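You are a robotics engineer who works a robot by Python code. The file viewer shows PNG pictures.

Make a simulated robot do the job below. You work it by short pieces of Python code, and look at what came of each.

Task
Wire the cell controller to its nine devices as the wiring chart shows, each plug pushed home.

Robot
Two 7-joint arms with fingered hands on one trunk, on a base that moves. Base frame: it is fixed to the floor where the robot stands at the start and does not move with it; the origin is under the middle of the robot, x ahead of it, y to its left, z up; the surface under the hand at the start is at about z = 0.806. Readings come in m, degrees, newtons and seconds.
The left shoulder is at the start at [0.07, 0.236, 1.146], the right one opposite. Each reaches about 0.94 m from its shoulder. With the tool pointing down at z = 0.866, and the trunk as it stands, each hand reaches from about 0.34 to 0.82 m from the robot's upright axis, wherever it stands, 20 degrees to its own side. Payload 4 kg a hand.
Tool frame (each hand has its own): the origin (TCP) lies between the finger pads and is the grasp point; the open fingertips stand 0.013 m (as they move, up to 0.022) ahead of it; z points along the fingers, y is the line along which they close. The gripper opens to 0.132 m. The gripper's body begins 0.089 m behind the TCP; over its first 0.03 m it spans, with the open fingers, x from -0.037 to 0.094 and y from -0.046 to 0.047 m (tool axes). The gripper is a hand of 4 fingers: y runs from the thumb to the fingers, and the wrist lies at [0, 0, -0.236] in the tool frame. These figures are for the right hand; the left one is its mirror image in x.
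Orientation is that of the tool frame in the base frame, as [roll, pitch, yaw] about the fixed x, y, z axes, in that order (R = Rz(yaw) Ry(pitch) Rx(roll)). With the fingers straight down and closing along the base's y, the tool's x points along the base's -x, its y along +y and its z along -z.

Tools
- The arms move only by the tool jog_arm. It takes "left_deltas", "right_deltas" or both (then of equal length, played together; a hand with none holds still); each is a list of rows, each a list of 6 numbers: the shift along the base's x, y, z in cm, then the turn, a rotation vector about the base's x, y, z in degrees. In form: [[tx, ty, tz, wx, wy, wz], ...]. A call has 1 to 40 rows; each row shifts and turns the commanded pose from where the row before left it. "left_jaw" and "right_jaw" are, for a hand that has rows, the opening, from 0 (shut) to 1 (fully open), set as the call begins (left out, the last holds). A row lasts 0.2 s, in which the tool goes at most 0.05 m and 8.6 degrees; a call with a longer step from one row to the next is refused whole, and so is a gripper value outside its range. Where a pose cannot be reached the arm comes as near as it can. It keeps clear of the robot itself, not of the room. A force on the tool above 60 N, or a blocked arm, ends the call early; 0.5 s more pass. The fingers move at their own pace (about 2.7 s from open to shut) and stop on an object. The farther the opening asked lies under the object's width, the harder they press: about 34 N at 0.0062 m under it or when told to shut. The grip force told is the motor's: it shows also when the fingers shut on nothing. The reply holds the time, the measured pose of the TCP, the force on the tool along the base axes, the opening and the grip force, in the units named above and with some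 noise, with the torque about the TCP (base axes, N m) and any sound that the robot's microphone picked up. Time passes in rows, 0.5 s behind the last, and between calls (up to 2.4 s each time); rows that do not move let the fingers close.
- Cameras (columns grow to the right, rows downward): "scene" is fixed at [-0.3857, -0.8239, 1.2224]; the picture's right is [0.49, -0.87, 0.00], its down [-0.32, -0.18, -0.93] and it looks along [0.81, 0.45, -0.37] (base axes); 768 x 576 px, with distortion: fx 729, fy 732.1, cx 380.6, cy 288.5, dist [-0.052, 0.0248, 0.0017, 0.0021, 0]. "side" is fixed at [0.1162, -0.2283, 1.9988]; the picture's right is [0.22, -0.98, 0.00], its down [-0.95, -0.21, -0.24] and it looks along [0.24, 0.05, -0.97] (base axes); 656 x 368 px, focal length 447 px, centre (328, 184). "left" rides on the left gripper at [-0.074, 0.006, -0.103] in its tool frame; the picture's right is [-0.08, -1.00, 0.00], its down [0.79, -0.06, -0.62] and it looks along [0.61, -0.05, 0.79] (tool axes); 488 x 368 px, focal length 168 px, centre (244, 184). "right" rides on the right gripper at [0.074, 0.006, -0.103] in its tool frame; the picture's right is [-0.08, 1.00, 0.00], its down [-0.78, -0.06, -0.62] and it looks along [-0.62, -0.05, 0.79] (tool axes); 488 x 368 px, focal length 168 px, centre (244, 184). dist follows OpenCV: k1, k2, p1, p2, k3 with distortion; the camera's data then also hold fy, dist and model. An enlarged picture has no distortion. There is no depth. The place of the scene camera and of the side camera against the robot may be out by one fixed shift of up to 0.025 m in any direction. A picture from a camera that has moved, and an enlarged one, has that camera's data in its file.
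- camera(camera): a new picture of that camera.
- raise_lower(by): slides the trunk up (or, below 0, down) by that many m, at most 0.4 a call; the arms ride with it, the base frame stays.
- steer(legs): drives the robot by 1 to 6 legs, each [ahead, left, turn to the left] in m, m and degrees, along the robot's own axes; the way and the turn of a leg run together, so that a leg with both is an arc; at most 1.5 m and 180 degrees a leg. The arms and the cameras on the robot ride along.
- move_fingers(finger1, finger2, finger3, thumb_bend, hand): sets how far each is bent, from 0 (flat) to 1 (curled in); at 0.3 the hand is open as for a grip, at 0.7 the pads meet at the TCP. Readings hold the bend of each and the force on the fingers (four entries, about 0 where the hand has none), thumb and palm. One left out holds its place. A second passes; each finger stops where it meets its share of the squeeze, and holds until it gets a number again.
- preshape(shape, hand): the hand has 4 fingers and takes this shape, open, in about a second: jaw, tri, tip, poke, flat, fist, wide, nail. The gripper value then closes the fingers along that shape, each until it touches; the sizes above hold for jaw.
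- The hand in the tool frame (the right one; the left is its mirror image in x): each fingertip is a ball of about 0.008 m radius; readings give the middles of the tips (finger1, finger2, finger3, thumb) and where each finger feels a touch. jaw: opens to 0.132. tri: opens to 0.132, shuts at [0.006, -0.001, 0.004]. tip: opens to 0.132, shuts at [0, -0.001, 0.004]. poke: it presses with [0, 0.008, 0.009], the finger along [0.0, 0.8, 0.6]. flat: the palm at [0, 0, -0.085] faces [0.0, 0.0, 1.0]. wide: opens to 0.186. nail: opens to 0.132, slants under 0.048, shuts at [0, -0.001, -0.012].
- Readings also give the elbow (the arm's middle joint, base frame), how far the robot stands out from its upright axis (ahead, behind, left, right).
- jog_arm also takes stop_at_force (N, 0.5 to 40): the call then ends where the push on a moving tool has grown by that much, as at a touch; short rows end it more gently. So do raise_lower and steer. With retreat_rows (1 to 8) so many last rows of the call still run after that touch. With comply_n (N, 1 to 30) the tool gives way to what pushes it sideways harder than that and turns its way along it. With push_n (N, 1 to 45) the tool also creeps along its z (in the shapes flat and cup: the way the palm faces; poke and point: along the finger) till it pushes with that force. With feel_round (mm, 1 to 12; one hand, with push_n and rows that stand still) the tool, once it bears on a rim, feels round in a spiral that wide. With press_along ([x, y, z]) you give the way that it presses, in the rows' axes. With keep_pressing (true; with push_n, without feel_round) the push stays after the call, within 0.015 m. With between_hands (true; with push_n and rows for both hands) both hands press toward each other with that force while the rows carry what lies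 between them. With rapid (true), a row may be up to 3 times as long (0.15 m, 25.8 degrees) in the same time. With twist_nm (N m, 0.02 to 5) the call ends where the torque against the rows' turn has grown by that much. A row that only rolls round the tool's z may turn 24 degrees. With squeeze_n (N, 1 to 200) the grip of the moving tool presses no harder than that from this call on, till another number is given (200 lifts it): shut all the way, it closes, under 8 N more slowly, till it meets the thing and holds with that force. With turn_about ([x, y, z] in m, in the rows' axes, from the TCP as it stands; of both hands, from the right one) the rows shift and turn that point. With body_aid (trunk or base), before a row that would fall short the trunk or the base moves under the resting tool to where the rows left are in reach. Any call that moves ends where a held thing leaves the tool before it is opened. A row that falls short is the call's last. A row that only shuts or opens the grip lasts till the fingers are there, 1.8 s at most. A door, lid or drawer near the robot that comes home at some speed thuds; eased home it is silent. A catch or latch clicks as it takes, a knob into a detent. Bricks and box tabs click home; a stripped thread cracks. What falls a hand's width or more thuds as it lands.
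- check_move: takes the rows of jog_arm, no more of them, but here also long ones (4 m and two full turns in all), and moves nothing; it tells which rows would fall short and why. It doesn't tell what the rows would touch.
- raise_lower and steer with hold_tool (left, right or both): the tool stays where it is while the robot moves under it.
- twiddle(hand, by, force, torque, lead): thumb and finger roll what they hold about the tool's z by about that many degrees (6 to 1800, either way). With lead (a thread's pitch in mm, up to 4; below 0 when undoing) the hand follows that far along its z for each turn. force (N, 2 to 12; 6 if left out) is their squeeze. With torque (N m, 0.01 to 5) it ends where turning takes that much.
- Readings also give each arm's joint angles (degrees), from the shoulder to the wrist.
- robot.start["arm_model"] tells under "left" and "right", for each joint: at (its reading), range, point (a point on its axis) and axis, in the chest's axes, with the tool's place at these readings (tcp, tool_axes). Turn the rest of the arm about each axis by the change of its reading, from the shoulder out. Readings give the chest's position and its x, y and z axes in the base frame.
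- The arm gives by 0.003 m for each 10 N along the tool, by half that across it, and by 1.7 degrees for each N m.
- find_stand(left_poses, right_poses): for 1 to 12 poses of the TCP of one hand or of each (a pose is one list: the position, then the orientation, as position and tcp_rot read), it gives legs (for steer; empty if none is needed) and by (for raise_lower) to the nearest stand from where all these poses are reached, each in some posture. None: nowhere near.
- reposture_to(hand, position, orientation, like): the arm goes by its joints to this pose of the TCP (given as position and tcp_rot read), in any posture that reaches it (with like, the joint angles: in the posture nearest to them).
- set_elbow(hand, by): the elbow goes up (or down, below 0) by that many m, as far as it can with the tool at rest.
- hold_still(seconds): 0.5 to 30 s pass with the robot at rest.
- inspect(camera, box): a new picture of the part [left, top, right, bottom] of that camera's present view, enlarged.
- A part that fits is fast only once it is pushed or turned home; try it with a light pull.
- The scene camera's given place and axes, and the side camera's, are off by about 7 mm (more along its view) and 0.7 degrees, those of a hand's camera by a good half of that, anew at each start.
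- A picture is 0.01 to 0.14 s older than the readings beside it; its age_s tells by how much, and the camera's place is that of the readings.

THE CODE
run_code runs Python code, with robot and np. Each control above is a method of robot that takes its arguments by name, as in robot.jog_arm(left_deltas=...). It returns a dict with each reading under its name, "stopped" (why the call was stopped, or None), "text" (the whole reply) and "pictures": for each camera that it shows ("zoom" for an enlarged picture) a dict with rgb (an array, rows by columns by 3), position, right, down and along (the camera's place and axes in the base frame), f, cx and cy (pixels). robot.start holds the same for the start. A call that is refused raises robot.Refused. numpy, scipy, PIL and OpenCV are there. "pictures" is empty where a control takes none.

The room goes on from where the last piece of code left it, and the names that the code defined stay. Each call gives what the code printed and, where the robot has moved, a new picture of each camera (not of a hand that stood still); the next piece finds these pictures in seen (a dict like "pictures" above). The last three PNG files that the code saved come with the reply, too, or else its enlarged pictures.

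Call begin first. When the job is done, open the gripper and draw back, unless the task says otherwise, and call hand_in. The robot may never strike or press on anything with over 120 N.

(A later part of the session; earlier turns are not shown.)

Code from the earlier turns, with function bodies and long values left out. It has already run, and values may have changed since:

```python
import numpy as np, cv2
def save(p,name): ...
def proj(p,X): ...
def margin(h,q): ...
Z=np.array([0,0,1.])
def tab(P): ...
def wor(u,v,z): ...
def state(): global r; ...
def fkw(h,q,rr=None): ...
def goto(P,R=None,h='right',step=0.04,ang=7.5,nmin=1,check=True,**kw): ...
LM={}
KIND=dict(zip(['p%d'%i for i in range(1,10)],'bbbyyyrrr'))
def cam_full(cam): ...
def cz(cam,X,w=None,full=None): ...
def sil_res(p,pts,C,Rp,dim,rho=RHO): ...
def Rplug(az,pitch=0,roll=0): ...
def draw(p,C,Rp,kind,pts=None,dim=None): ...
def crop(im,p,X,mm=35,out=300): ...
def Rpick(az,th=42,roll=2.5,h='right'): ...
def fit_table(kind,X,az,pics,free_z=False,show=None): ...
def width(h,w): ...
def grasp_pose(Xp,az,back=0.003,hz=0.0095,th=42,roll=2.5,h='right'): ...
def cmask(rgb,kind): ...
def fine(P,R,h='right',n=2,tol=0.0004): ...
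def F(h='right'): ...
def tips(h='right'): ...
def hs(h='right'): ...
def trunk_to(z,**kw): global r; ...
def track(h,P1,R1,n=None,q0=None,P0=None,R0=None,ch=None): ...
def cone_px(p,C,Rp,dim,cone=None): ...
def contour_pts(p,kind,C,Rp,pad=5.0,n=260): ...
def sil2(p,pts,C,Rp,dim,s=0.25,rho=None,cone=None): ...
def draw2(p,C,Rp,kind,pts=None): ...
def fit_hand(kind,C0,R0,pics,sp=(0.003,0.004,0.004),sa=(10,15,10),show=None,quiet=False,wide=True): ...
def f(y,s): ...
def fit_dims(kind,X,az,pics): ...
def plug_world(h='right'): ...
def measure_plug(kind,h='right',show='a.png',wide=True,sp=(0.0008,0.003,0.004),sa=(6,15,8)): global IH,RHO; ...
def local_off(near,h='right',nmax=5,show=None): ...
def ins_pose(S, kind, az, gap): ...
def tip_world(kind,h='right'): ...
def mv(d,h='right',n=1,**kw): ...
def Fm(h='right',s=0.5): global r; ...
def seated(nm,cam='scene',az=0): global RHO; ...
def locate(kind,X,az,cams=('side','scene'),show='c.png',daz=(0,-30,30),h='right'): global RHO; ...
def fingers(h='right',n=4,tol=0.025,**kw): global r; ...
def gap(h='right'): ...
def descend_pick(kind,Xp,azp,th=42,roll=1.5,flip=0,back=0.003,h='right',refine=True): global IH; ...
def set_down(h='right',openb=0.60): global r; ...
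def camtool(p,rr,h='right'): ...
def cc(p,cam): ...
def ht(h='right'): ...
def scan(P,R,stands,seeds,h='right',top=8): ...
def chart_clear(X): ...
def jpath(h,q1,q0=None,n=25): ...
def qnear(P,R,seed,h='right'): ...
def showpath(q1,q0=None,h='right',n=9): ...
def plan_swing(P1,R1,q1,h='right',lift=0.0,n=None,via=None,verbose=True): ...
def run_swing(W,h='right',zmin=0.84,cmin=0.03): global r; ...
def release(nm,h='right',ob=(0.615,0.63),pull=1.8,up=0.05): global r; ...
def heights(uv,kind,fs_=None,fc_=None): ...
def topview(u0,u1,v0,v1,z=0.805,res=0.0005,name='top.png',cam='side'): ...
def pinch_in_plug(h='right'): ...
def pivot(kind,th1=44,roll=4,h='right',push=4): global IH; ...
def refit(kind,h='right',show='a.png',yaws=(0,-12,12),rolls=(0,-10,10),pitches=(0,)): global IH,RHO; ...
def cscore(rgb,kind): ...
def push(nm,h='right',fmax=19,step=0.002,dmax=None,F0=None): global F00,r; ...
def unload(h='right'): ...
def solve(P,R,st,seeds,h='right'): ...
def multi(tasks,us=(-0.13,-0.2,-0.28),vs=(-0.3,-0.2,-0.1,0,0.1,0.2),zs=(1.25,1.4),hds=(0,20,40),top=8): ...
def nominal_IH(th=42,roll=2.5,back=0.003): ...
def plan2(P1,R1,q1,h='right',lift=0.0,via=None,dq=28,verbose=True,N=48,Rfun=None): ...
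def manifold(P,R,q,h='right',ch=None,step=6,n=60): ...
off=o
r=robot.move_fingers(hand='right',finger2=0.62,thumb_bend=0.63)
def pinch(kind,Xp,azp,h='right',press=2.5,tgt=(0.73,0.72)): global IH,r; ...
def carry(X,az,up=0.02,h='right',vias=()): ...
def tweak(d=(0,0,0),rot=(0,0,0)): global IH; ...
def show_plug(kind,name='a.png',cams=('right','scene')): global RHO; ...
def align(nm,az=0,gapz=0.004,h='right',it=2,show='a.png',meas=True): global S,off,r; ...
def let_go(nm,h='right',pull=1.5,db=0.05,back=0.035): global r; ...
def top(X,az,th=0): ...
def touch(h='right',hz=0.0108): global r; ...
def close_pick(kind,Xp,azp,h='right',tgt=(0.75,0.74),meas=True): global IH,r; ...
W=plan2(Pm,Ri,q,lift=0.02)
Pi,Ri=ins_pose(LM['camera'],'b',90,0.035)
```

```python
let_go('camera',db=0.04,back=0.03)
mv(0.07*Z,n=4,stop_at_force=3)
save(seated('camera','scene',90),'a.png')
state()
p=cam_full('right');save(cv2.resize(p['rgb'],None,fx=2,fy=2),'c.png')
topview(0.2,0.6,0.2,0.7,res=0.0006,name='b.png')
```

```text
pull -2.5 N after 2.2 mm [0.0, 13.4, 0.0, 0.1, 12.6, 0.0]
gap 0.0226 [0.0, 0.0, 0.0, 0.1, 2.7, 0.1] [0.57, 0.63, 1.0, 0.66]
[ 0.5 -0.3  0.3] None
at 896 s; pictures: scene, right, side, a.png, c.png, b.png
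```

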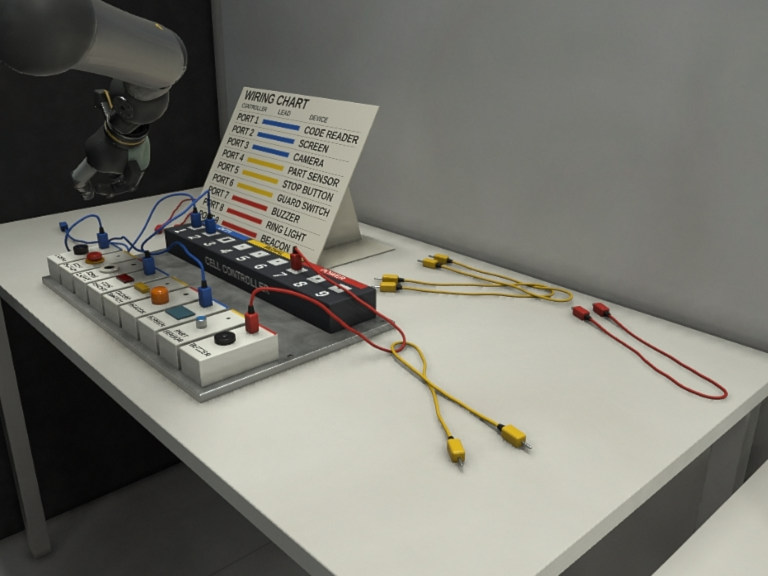

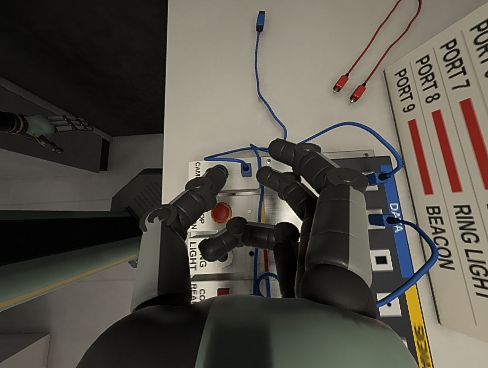

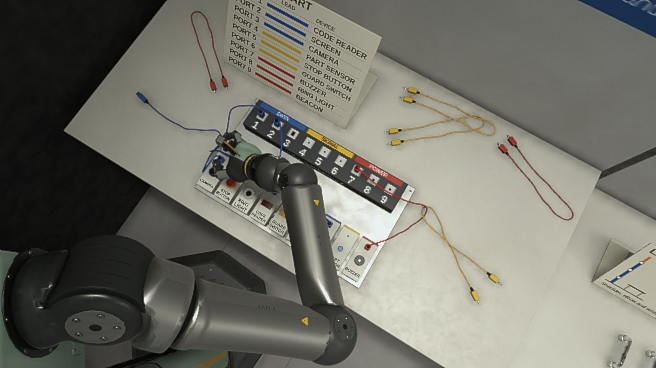

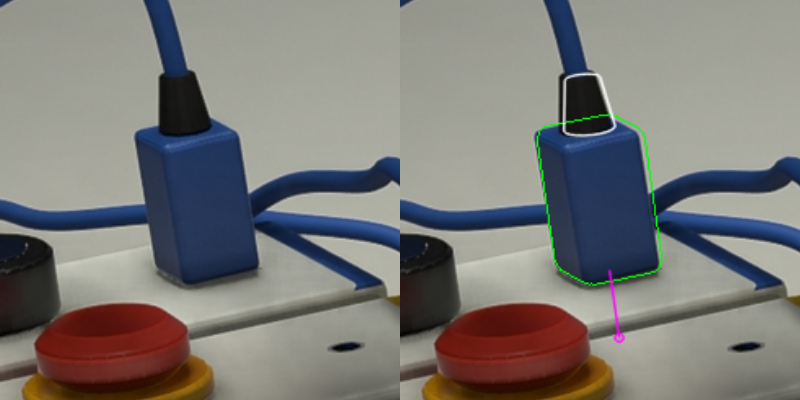

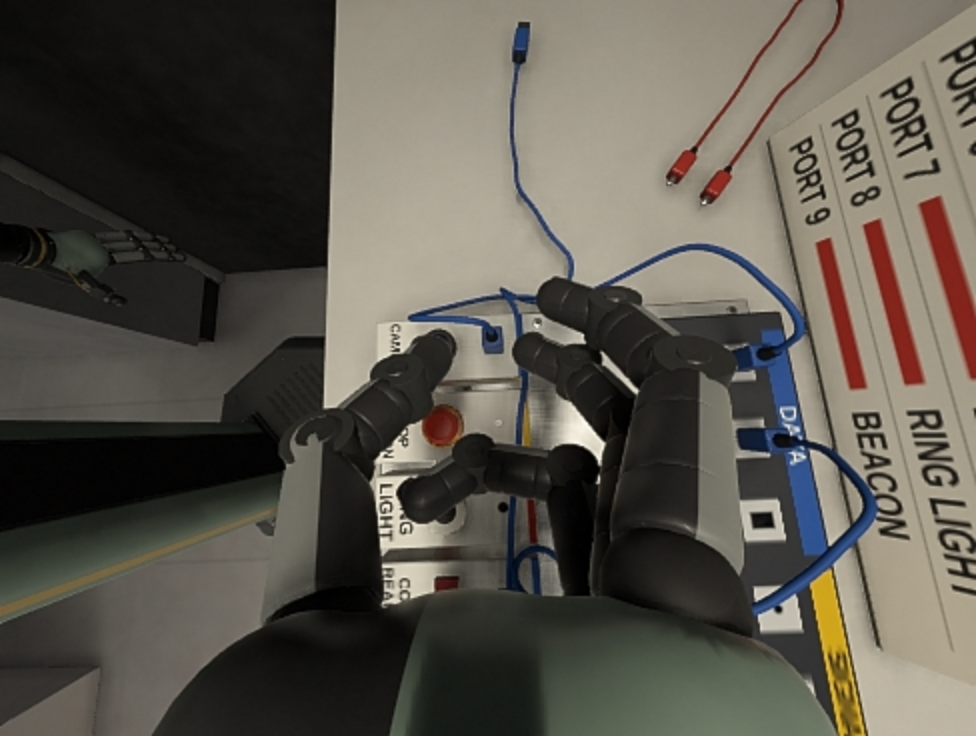

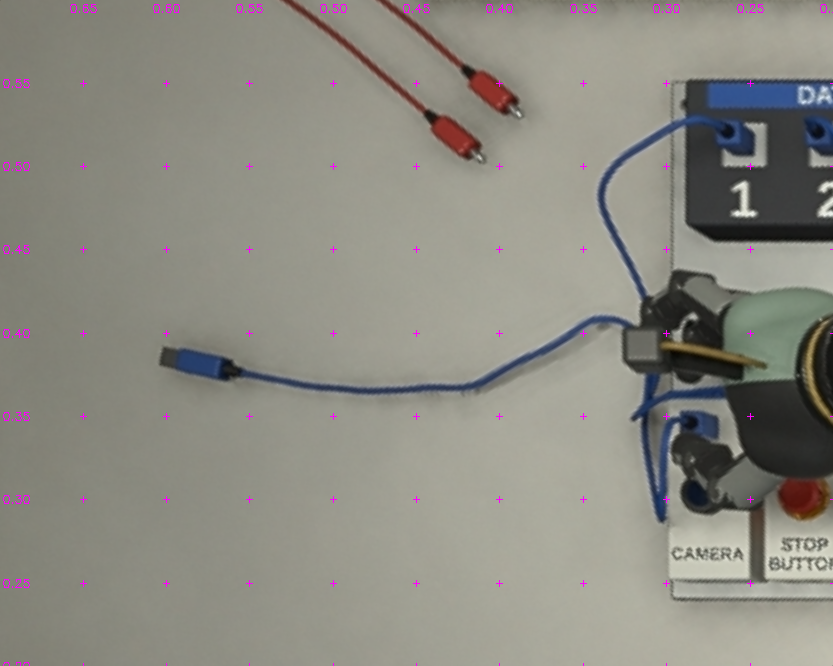

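```python
def hover_pick(kind,X,az,seed,th=42,roll=3,lift=0.03,hz=0.09,zmin=0.88,planner=None):
    Pg,Rg=grasp_pose(X,az,0.003,0.0105,th,roll);Ph=Pg+hz*Z
    q=qnear(Ph,Rg,seed);print('hover q',q.round(),round(margin('right',q)))
    return swing(Ph,Rg,q,lift=lift,zmin=zmin)
def swing(P,R,q,lift=0.03,zmin=0.88,via=None,run=True):
    q0=np.array(r['right_joint angles']);c=[]
    for f in (plan2,plan_swing):
        W=f(P,R,q,lift=lift,via=via,verbose=False)
        Q=[q0]+[w[2] for w in W];st=max(np.abs(b-a).max() for a,b in zip(Q,Q[1:]))
        end=np.abs(W[-1][2]-q).max();ef=np.linalg.norm(fkw('right',W[-1][2])[0]-P)
        ok=st<48 and ef<0.003 and min(w[3] for w in W)>zmin and min(w[4] for w in W)>0.03
        print(f.__name__,len(W),'step %.0f end %.0f zmin %.3f chart %.3f'%(st,end,min(w[3] for w in W),min(w[4] for w in W)),ok)
        if ok: c.append((end>25,len(c),W))
    if not c: raise RuntimeError('no swing')
    W=min(c,key=lambda x:x[:2])[2]
    if run: run_swing(W,zmin=zmin)
    return W
XB2,aB2=locate('b',wor(0.381,0.579,0.808),80,cams=('side','scene','right'),show='c.png')
mv(0.03*Z,n=2)
hover_pick('b',XB2,aB2,[49,30,-78,50,-35,10,-53])
fingers(finger1=0,finger2=0.62,thumb_bend=0.63)
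XB2,aB2=locate('b',XB2,aB2,cams=('right',),show='b.png',daz=(0,))
XB2,aB2=descend_pick('b',XB2,aB2,roll=3)
```

```text
plug b 3 [0.3808 0.5767 0.8068] 78.8 rms 0.246
hover q [ 39.  33. -61.  80. -31. -22. -30.] 53
roll -169 rest 0 zmin 0.891 chart 0.174 margin 25
plan2 6 step 28 end 0 zmin 0.891 chart 0.174 True
plan_swing 6 step 29 end 0 zmin 0.883 chart 0.174 True
swung [38.3, 32.9, -60.2, 80.7, -31.5, -23.0, -30.1] [0.1, 0.0, 0.0, 0.1, 0.0, 0.0]
plug b 1 [0.3815 0.5775 0.8079] 77.9 rms 0.154
plug b 1 [0.3801 0.5745 0.8078] 77.0 rms 0.146
hand cam shift [-1.5 -3.  -0. ]
down [-0.2  0.3 -0.1] [0.0, 0.0, 0.0, 0.1, 0.1, 0.0] [0.8183 0.8134 0.8644 0.8134]
at 910 s; pictures: scene, right, side, c.png, b.png, a.png
```

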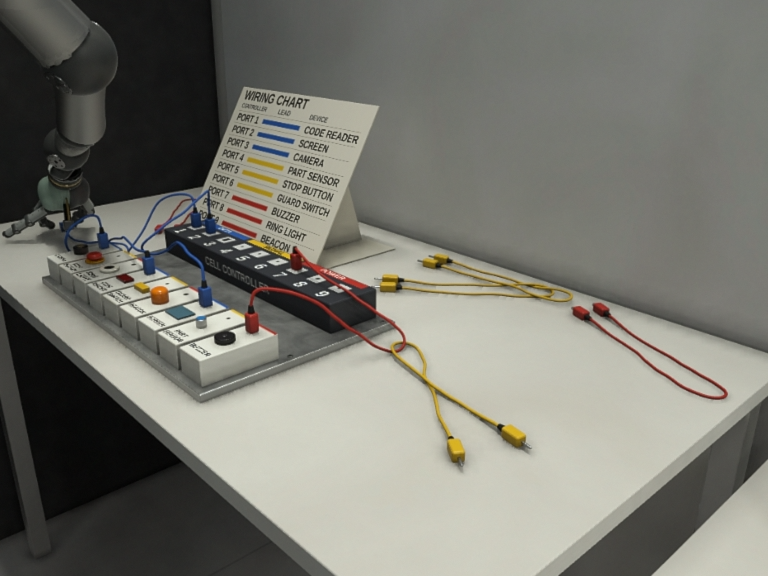

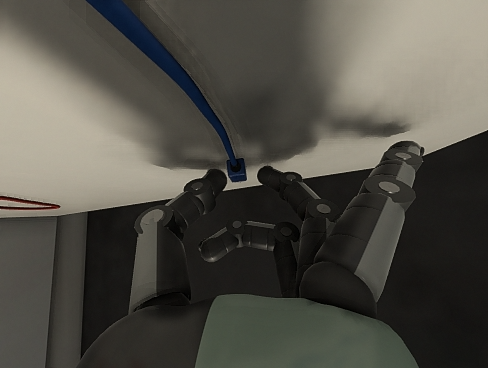

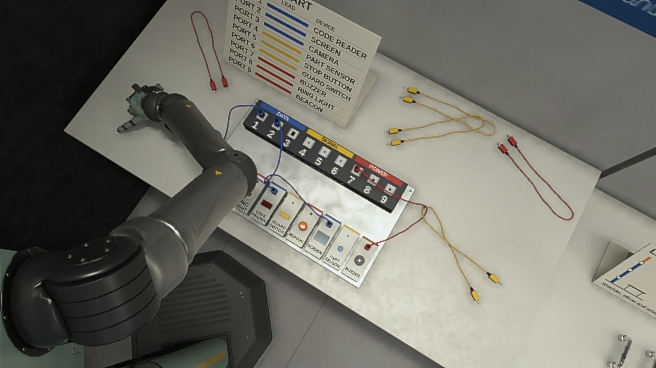

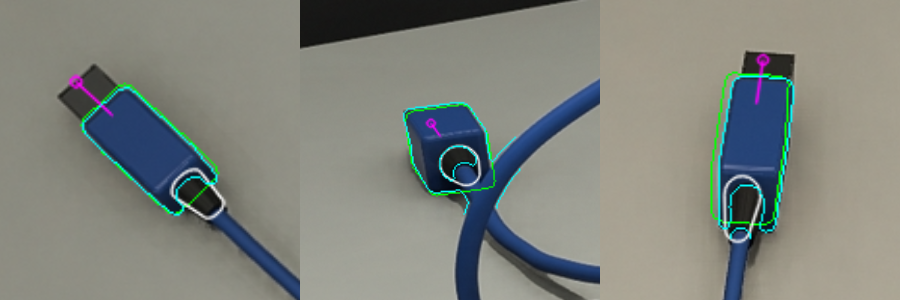

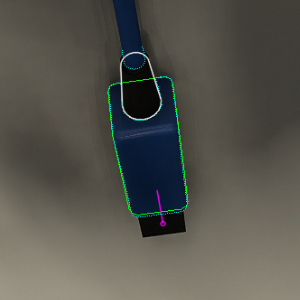

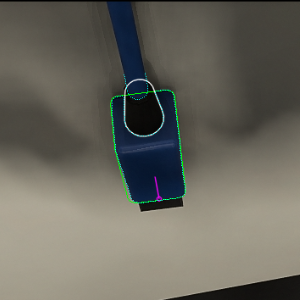

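```python
close_pick('b',XB2,aB2)
assert min(r['right_finger forces'][1],r['right_finger forces'][4])>9
goto(wor(0.39,0.50,0.97))
fingers(finger1=0.58)
Pi,Ri=ins_pose(LM['p3'],'b',90,0.13)
Pm=Pi+wor(-0.04,0.12,0.0)-wor(0,0,0)
q=qnear(Pm,Ri,[-11,62,-9,80,-46,20,115]);print(q.round(),tab(Pm))
swing(Pm,Ri,q,lift=0.02,zmin=0.91)
goto(Pi+wor(0.02,0,-0.01)-wor(0,0,0),Ri,step=0.02,stop_at_force=4);print(F(),r['right_joint angles'])
measure_plug('b',wide=False,sp=(0.0003,0.003,0.004));print(pinch_in_plug())
save(cz('scene',LM['p3']+0.05*Z,180),'b.png')
```

```text
touch [-0.8  0.1  2.8] [0.1, 0.1, 0.0, 0.0, 3.0, 0.0] [0.0148 0.011  0.0611 0.0104]
closed [0.0, 0.66, 1.0, 0.69] [0.1, 13.2, 0.1, 0.0, 16.0, 0.0] gap 9.9
[0.0, 13.2, 0.0, 0.0, 13.2, 0.0]
fit 1 d [-1.7  0.2  1.1] rot [-3.3  0.9 -0.3] off [] rms 0.159
in hand [2.3 2.1 7.7] phi 46.8 axis [ 0.211  0.977 -0.015]
pinch [-0.5 -1.4  3.8]
[-18.  56.  15. 106. -57.  -0. 133.] [0.4552 0.2479 1.017 ]
roll 174 rest 0 zmin 0.940 chart 0.131 margin 27
plan2 6 step 28 end 0 zmin 0.940 chart 0.131 True
plan_swing 6 step 28 end 0 zmin 0.936 chart 0.131 True
swung [-18.6, 56.6, 15.1, 106.0, -56.7, -0.2, 133.4] [0.0, 13.0, 0.0, 0.0, 13.2, 0.0]
[-0.5  0.3  1.1] [-26.1, 61.9, 24.8, 87.9, -61.2, 15.8, 119.6]
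fit 1 d [-0.1  0.3  0. ] rot [ 2.1 -1.3  1.1] off [] rms 0.196
in hand [2.4 2.4 7.6] phi 48.0 axis [ 0.015 -0.025 -1.   ]
[-0.4 -1.5  3.8]
at 933 s; pictures: scene, right, side, a.png, b.png
```

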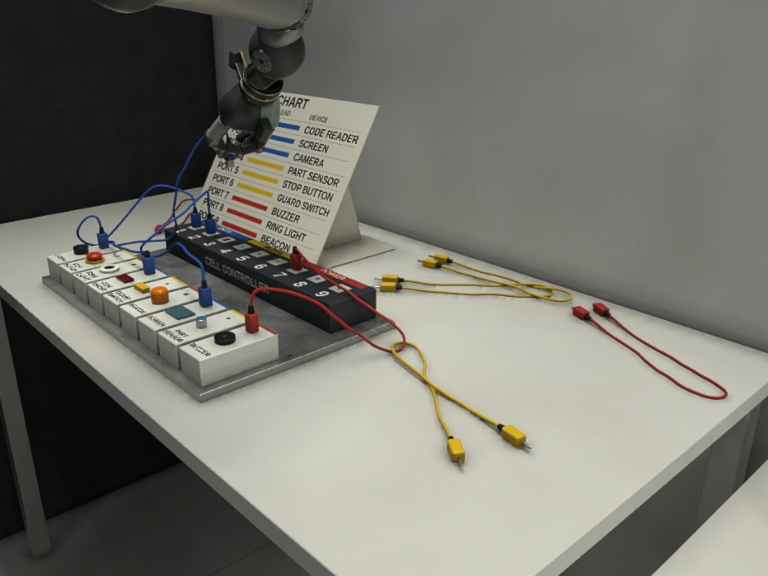

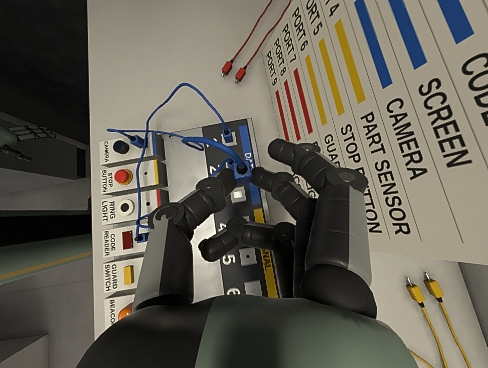

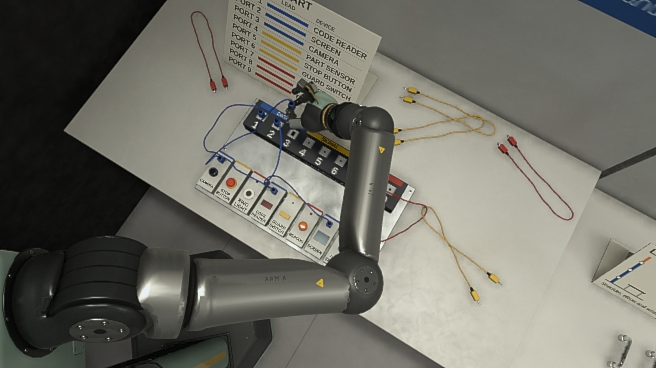

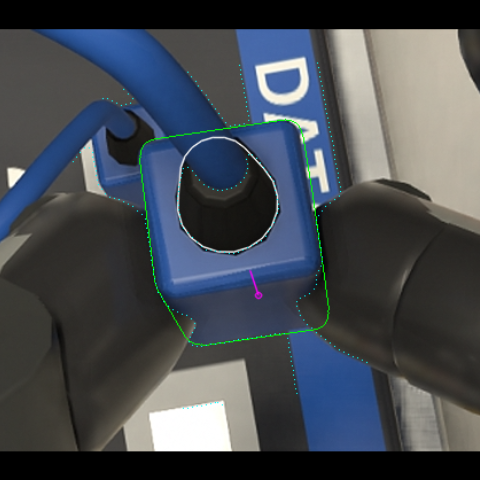

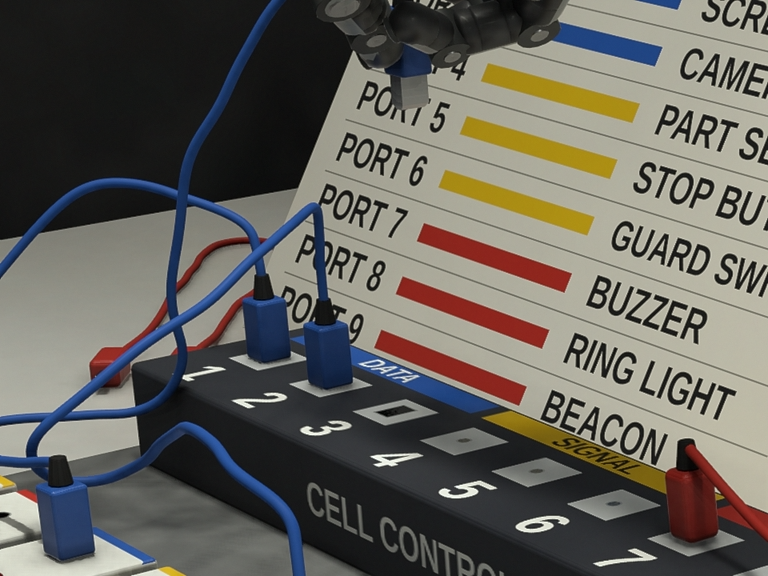

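```python
Pi,Ri=ins_pose(LM['p3'],'b',90,0.02)
goto(Pi+wor(0.018,0,0)-wor(0,0,0),Ri,step=0.015,stop_at_force=4);print(F(),r['stopped'])
goto(Pi,Ri,step=0.01,check=False,stop_at_force=4);print(F(),r['stopped'])
e=align('p3',az=90,meas=False)
show_plug('b');save(cz('scene',LM['p3']+0.02*Z,110),'b.png');print(r['right_joint angles'])
```

```text
[-0.8 -0.9 -0.3] None
[ 0.7 -0.6  0.6] None
offset [ 1.6 -1.   0.2] ['ring', 'guard'] rms 0.12
  tip-socket [-1.2 -0.9 19.4] angle 0.3 [-0.41, 0.11, -0.23] [0.0, 13.0, 0.0, 0.0, 13.1, 0.1]
offset [ 0.9 -0.7 -0.6] ['guard'] rms 0.01
  tip-socket [0.9 1.  5.5] angle 0.3 [-0.25, -0.08, -0.1] [0.1, 13.0, 0.1, 0.1, 13.0, 0.1]
offset [ 0.1 -1.6  0.7] ['ring', 'stop', 'guard'] rms 0.15
  tip-socket [-1.   1.2  3.7] angle 0.2 [0.15, 0.26, 0.04] [0.0, 13.0, 0.0, 0.1, 13.0, 0.0]
[-14.3, 57.7, 2.6, 71.5, -53.9, 21.3, 106.0]
at 942 s; pictures: scene, right, side, a.png, b.png
```

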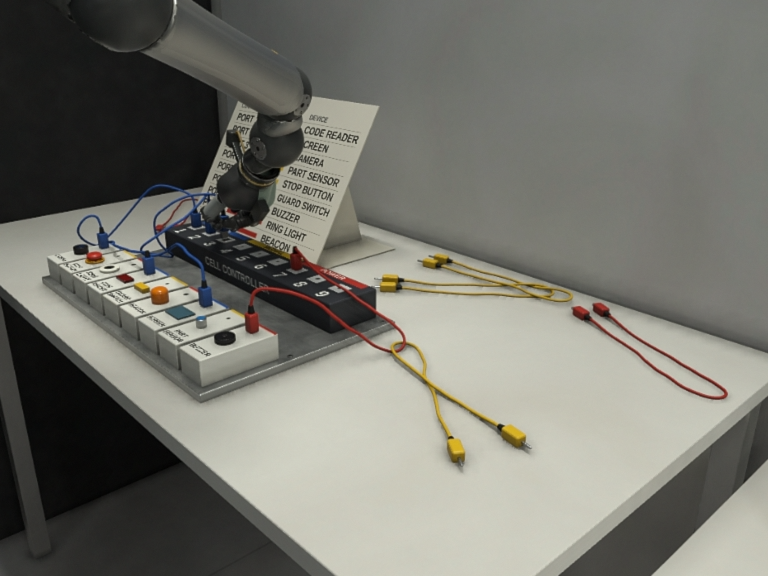

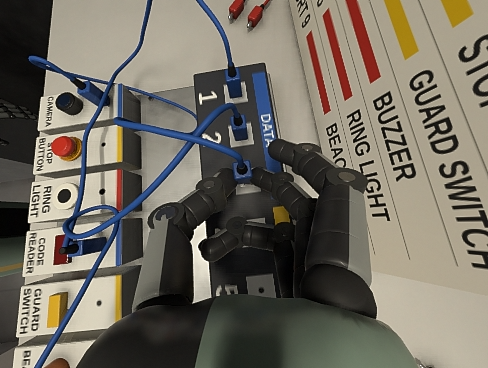

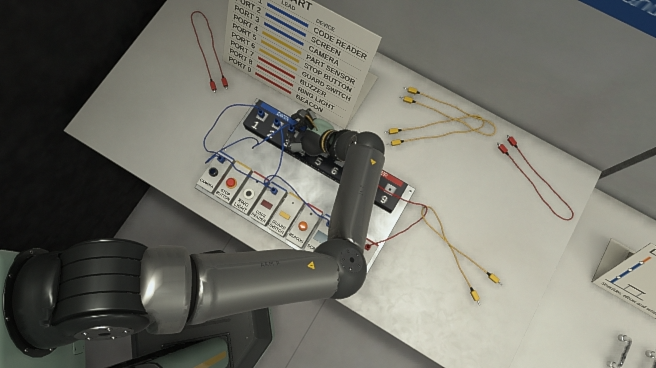

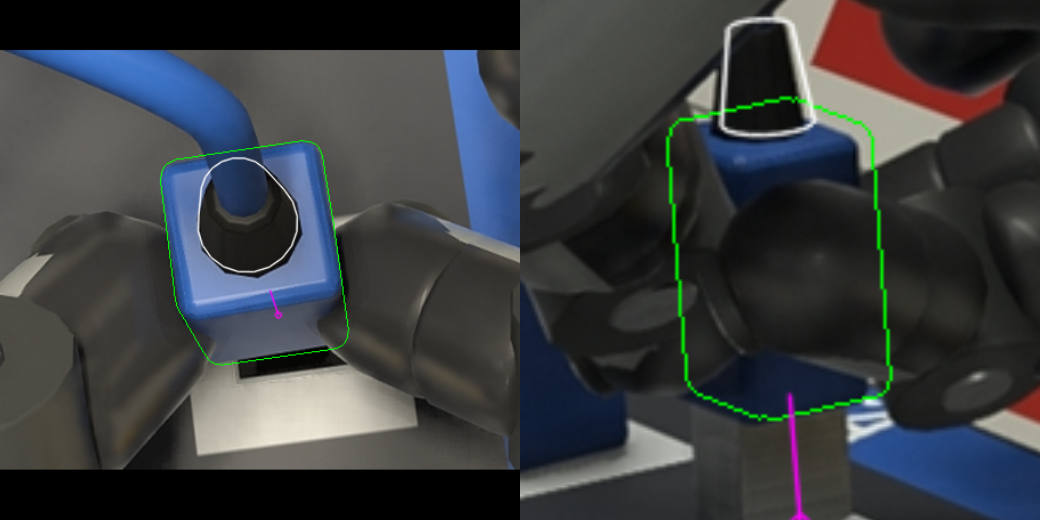

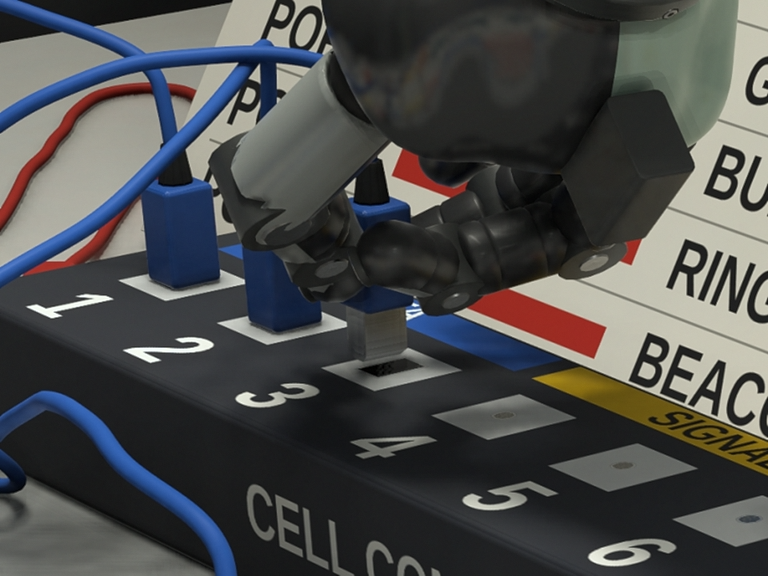

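```python
t0=tab(tip_world('b'));tweak((0,0,0),(0,1.5,0));print((tab(tip_world('b'))-t0)*1000)
S=LM['p3']+off+wor(0,-0.0004,0)-wor(0,0,0)
Pi,Ri=ins_pose(S,'b',90,0.002);goto(Pi,Ri,step=0.01,check=False,stop_at_force=4);state()
print(tab(tip_world('b')-S)*1000,F())
show_plug('b');save(cz('scene',LM['p3']+0.005*Z,50),'b.png')
```

```text
[-0.0015  0.6675  0.0082]
[0.4392 1.0469 0.4129] [-0.3 -0.3  0.8]
at 944 s; pictures: scene, side, a.png, b.png
```

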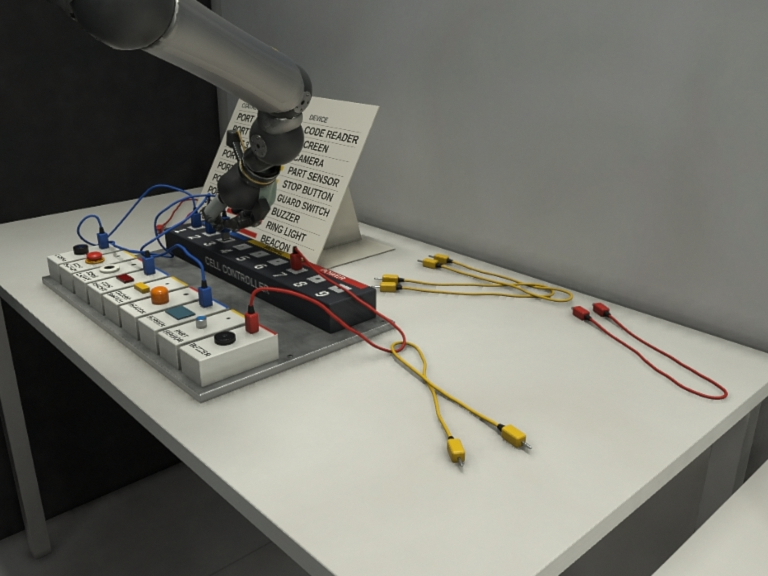

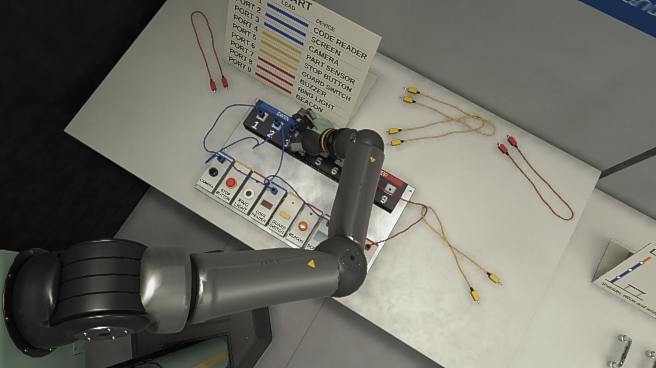

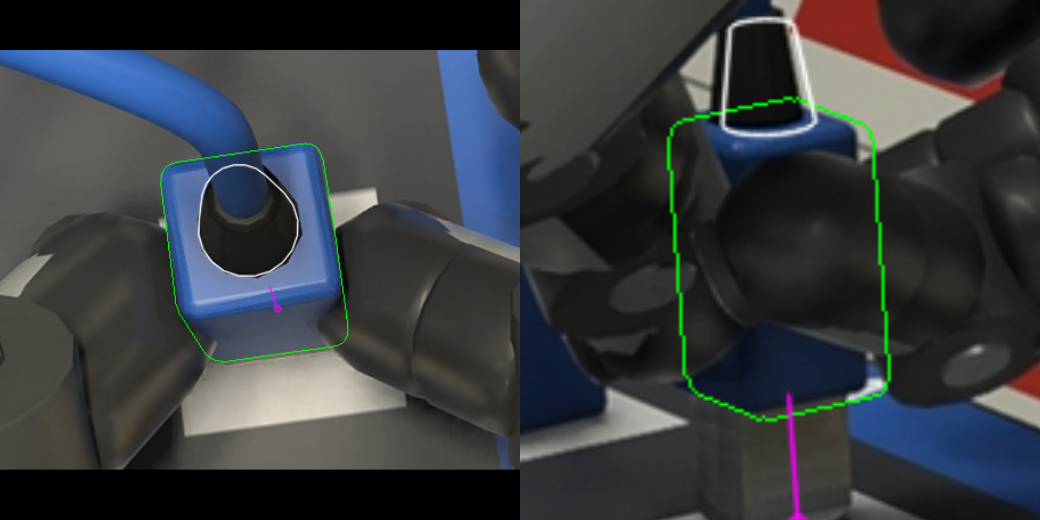

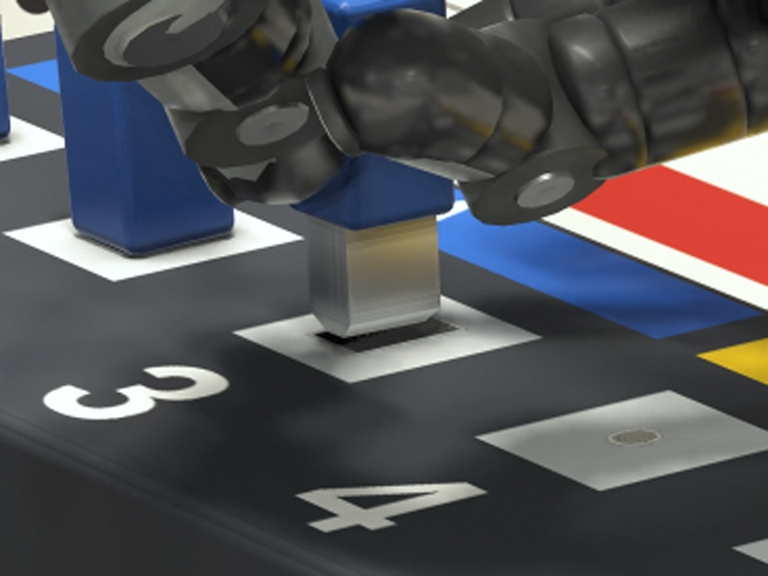

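```python
mv(wor(0.0002,-0.0012,0)-wor(0,0,0))
S=S-0.0012*Z
ok=push('p3',fmax=17)
save(cz('scene',LM['p3']+0.015*Z,80),'b.png')
```

```text
d -0.4 [-0.6 -0.   0. ] [0.0, 12.9, 0.0, 0.0, 13.0, 0.1] gap 9.9
  d 1.8 [0.5 0.1 2.3] [0.0, 13.4, 0.0, 0.0, 12.9, 0.1] gap 9.9
  d 2.2 [ 0.2 -0.2  5.3] [0.0, 13.7, 0.0, 0.1, 13.0, 0.1] gap 9.9
  d 1.0 [ 1.  -0.5  9.3] [0.0, 14.5, 0.1, 0.0, 14.1, 0.0] gap 9.9
MISSED?
at 950 s; pictures: scene, right, side, b.png
```

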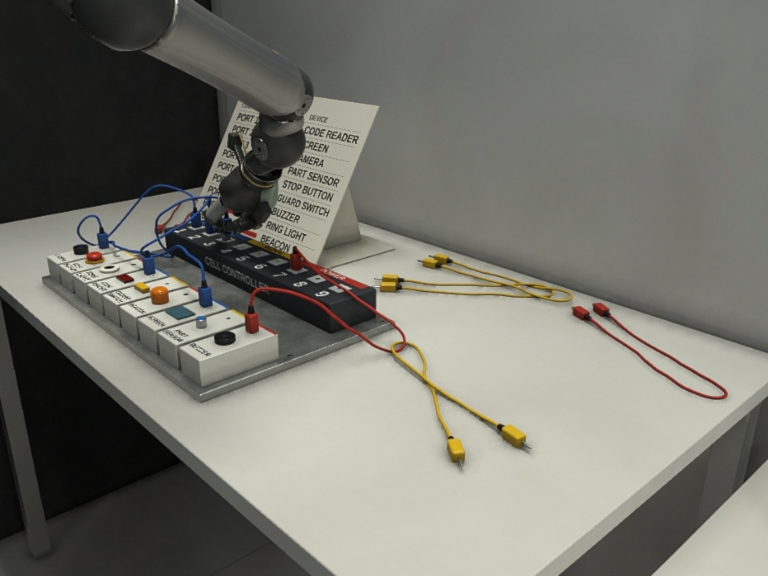

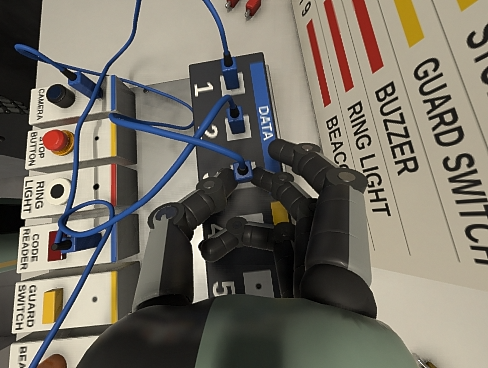

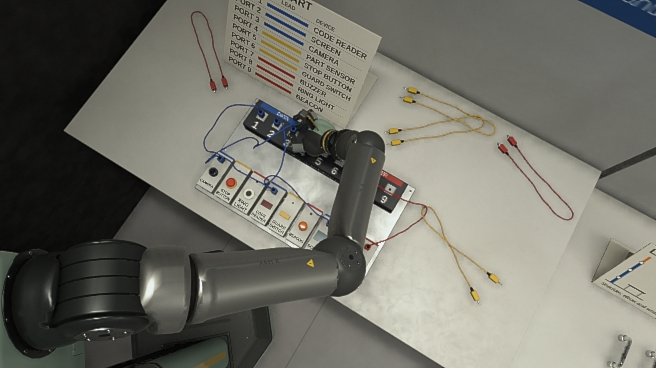

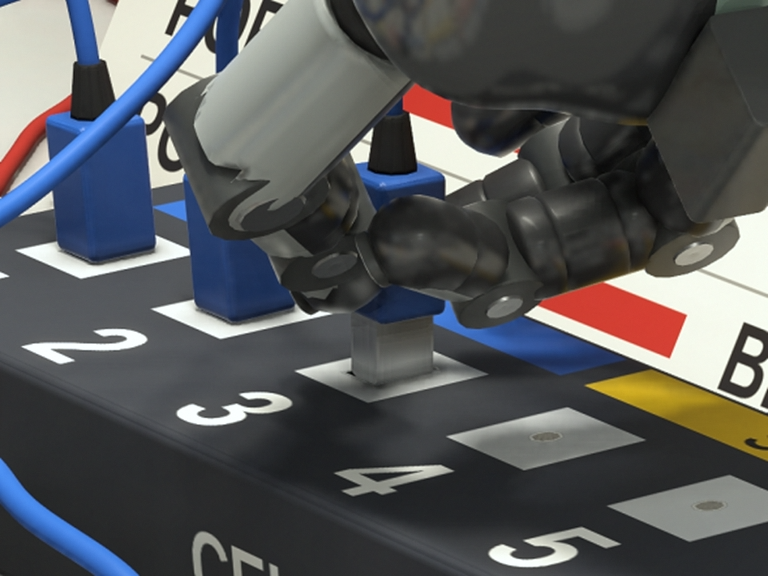

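```python
unload()
mv(0.005*Z,n=2);state()
measure_plug('b',wide=False,sp=(0.0005,0.003,0.004),show='c.png')
print(tab(tip_world('b')-LM['p3'])*1000)
show_plug('b');save(cz('scene',LM['p3']+0.012*Z,50),'b.png')
```

```text
unloaded [1.6197 0.992  0.61  ]
fit 1 d [-0.6 -0.2 -0.1] rot [-1.4  1.7 -2. ] off [] rms 0.151
in hand [2.8 2.2 7.2] phi 45.0 axis [-0.038  0.029 -0.999]
[ 0.2891 -3.0958  2.9596]
at 953 s; pictures: scene, right, side, c.png, a.png, b.png
```

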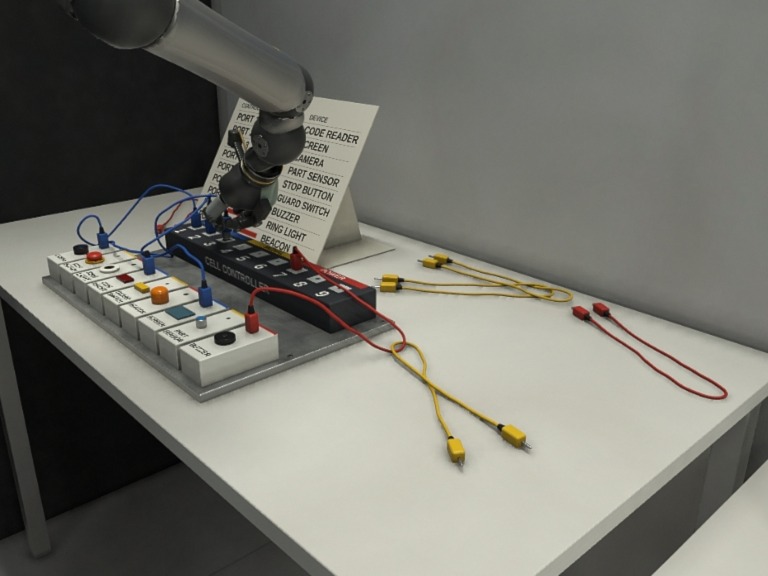

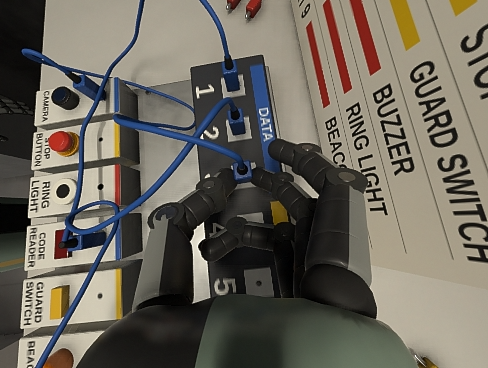

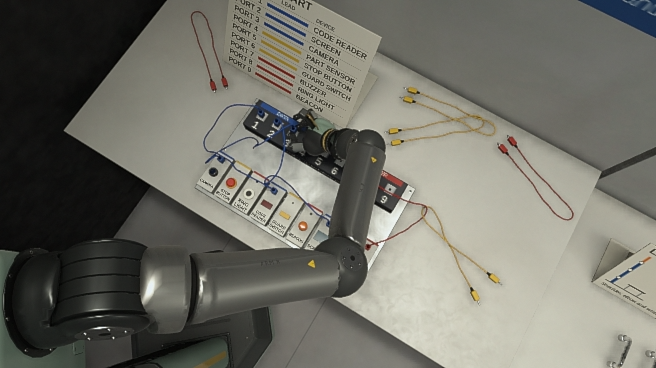

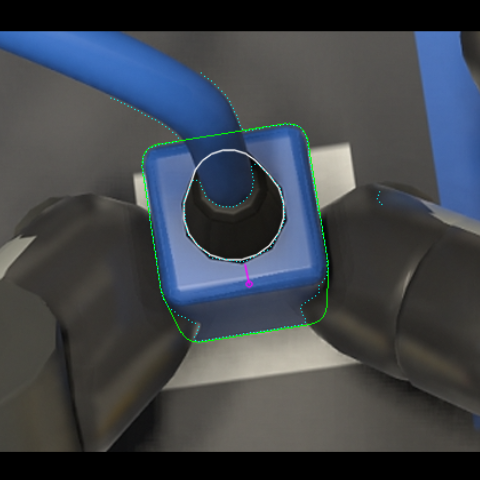

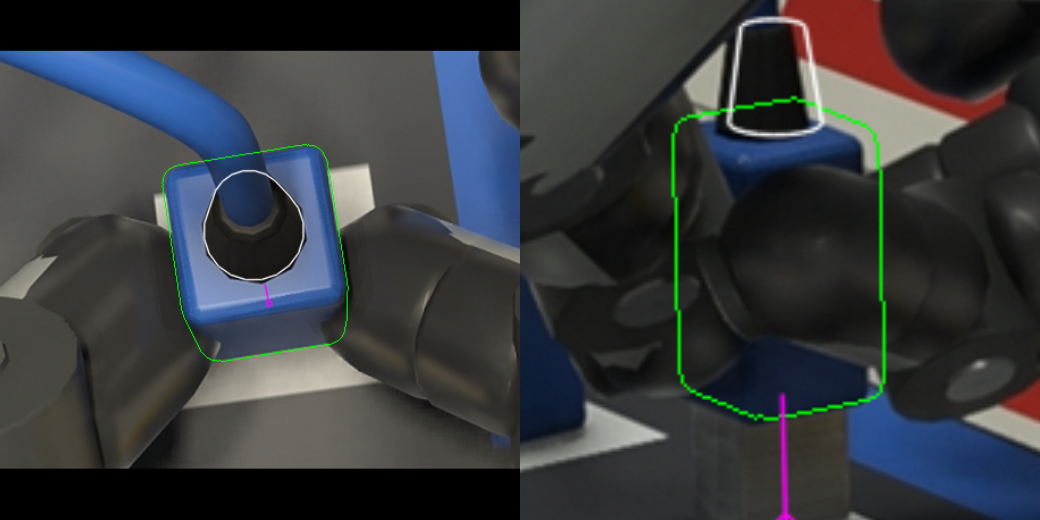

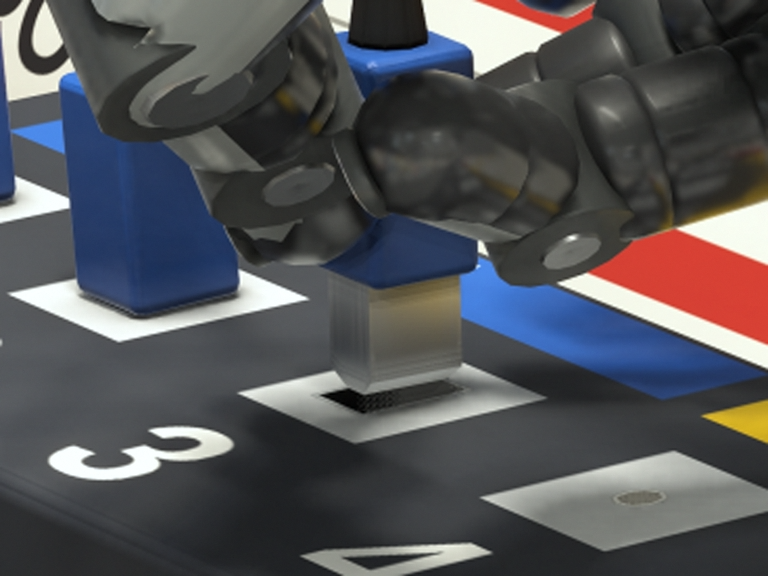

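```python
def overlay_socket(nm,S,name='c.png',w=70):
    z=cz('right',S,w);im=cv2.resize(z['rgb'],None,fx=2,fy=2,interpolation=cv2.INTER_CUBIC)
    def px(X): u,v=proj(z,X);return (int(round(2*u)),int(round(2*v)))
    if nm[0]=='p' and nm[1].isdigit():
        c=[px(S+wor(a*0.013,b*0.013,0)-wor(0,0,0)) for a,b in((1,1),(1,-1),(-1,-1),(-1,1))];cv2.polylines(im,[np.array(c)],True,(255,0,0),1)
    cv2.drawMarker(im,px(S),(255,0,0),cv2.MARKER_CROSS,16,1)
    T=tip_world(KIND[nm]);T[2]=S[2];cv2.drawMarker(im,px(T),(0,255,0),cv2.MARKER_TILTED_CROSS,12,1)
    save(im,name)
S=LM['p3']+wor(0.0009,-0.001,0)-wor(0,0,0)
Pi,Ri=ins_pose(S,'b',90,0.004);goto(Pi,Ri,step=0.01,check=False,stop_at_force=4);state()
measure_plug('b',wide=False,sp=(0.0003,0.003,0.004),show='a.png')
print(tab(tip_world('b')-S)*1000)
overlay_socket('p3',S);save(cz('scene',LM['p3']+0.012*Z,50),'b.png')
```

```text
fit 1 d [-0.2 -0.2  0.1] rot [-0.1  0.1 -0.9] off [] rms 0.153
in hand [2.9 2.  7. ] phi 45.0 axis [-0.012  0.003 -1.   ]
[-0.9799  0.7675  4.9695]
at 955 s; pictures: scene, right, side, a.png, c.png, b.png
```

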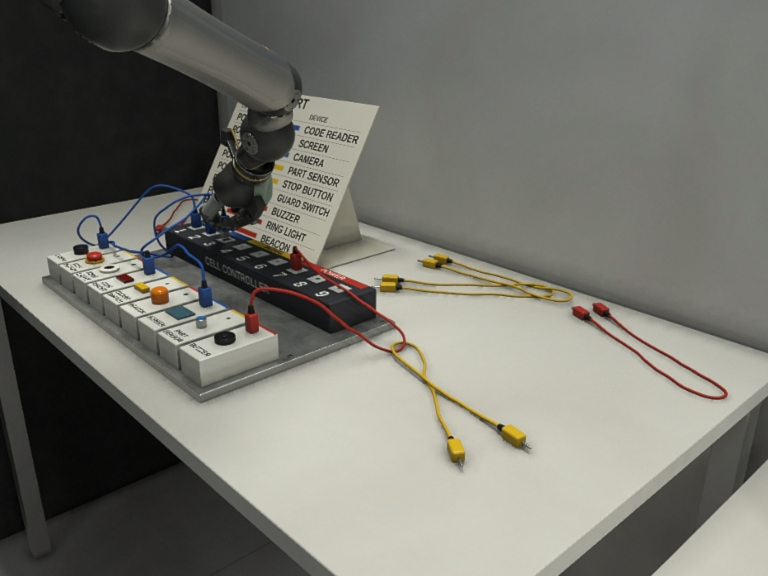

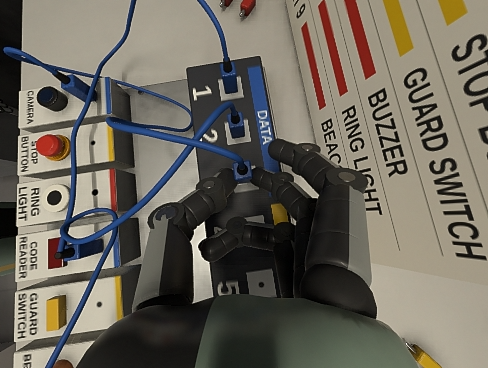

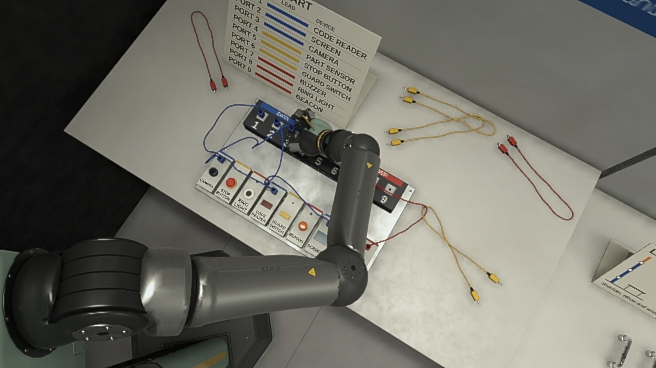

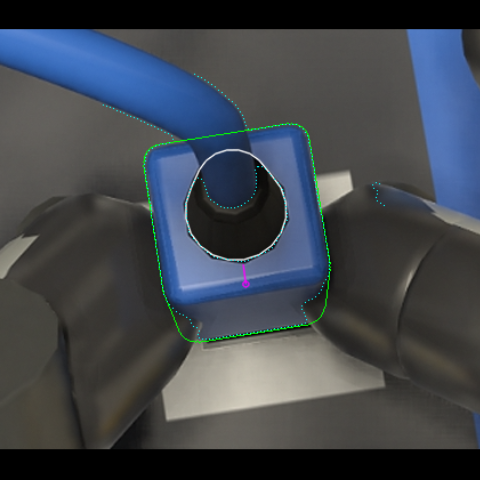

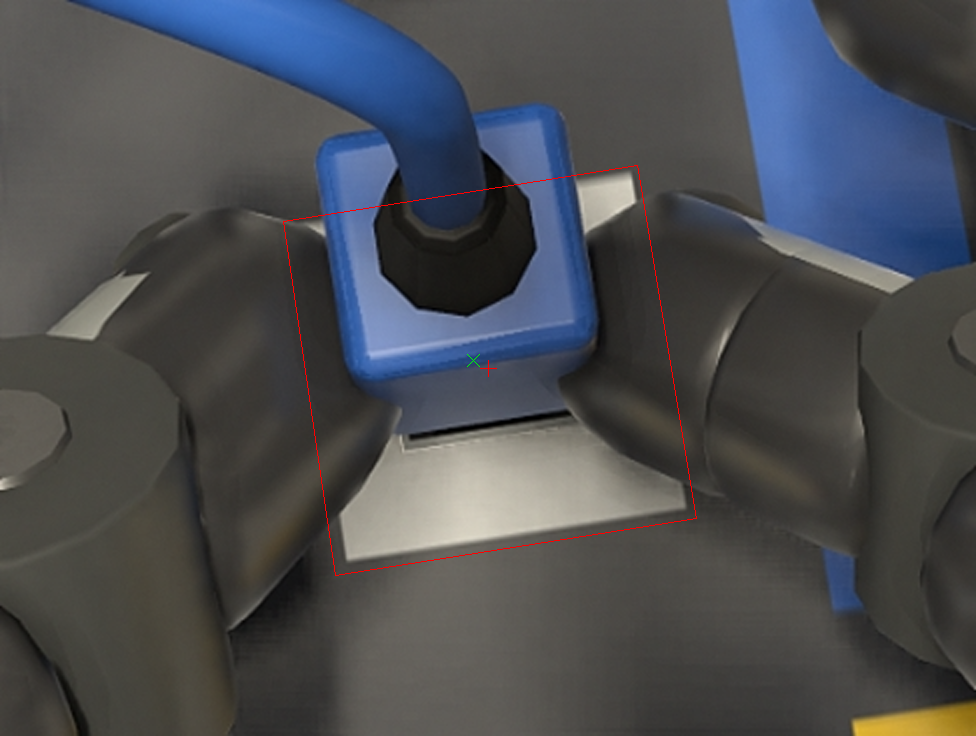

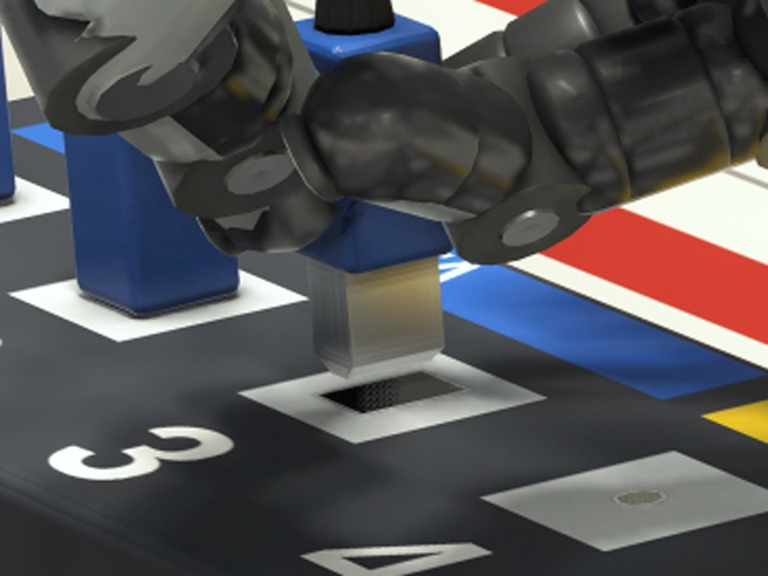

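```python
S=S+wor(0,0.0003,0)-wor(0,0,0)
Pi,Ri=ins_pose(S,'b',90,0.003);goto(Pi,Ri,step=0.01,check=False,stop_at_force=4);state()
print(tab(tip_world('b')-S)*1000)
save(cz('scene',LM['p3']+0.012*Z,50),'a.png')
ok=push('p3',fmax=17)
save(cz('scene',LM['p3']+0.012*Z,50),'b.png')
```

```text
[-1.0808  0.4609  1.4312]
  d -2.6 [0.2 0.1 0.2] [0.1, 13.5, 0.0, 0.0, 13.5, 0.1] gap 9.6
  d 0.9 [0.1 0.  0.8] [0.0, 13.5, 0.0, 0.0, 13.5, 0.0] gap 9.6
  d 3.1 [-0.5 -0.1  3. ] [0.0, 13.5, 0.0, 0.0, 14.1, 0.0] gap 9.6
  d 3.8 [-0.4 -1.3  3.9] [0.0, 13.6, 0.0, 0.0, 14.1, 0.0] gap 9.6
  d 6.8 [-0.1 -0.7  4.1] [0.1, 13.6, 0.0, 0.0, 13.8, 0.0] gap 9.6
  d 7.8 [ 0.  -1.1  6.6] [0.0, 14.1, 0.0, 0.0, 13.8, 0.0] gap 9.6
  d 7.4 [-0.5 -1.   8.2] [0.0, 13.9, 0.1, 0.0, 14.4, 0.0] gap 9.6
  d 8.0 [ 0.3 -1.7 11. ] [0.0, 14.8, 0.1, 0.0, 14.5, 0.0] gap 9.6
  d 10.8 [-0.1 -1.2  8.3] [0.0, 14.9, 0.0, 0.0, 14.7, 0.0] gap 9.6
>> heard: snap
  d 13.3 [ 0.2 -1.4  9.3] [0.1, 14.9, 0.0, 0.0, 14.7, 0.0] gap 9.6
SNAP
at 968 s; pictures: scene, right, side, a.png, b.png
```

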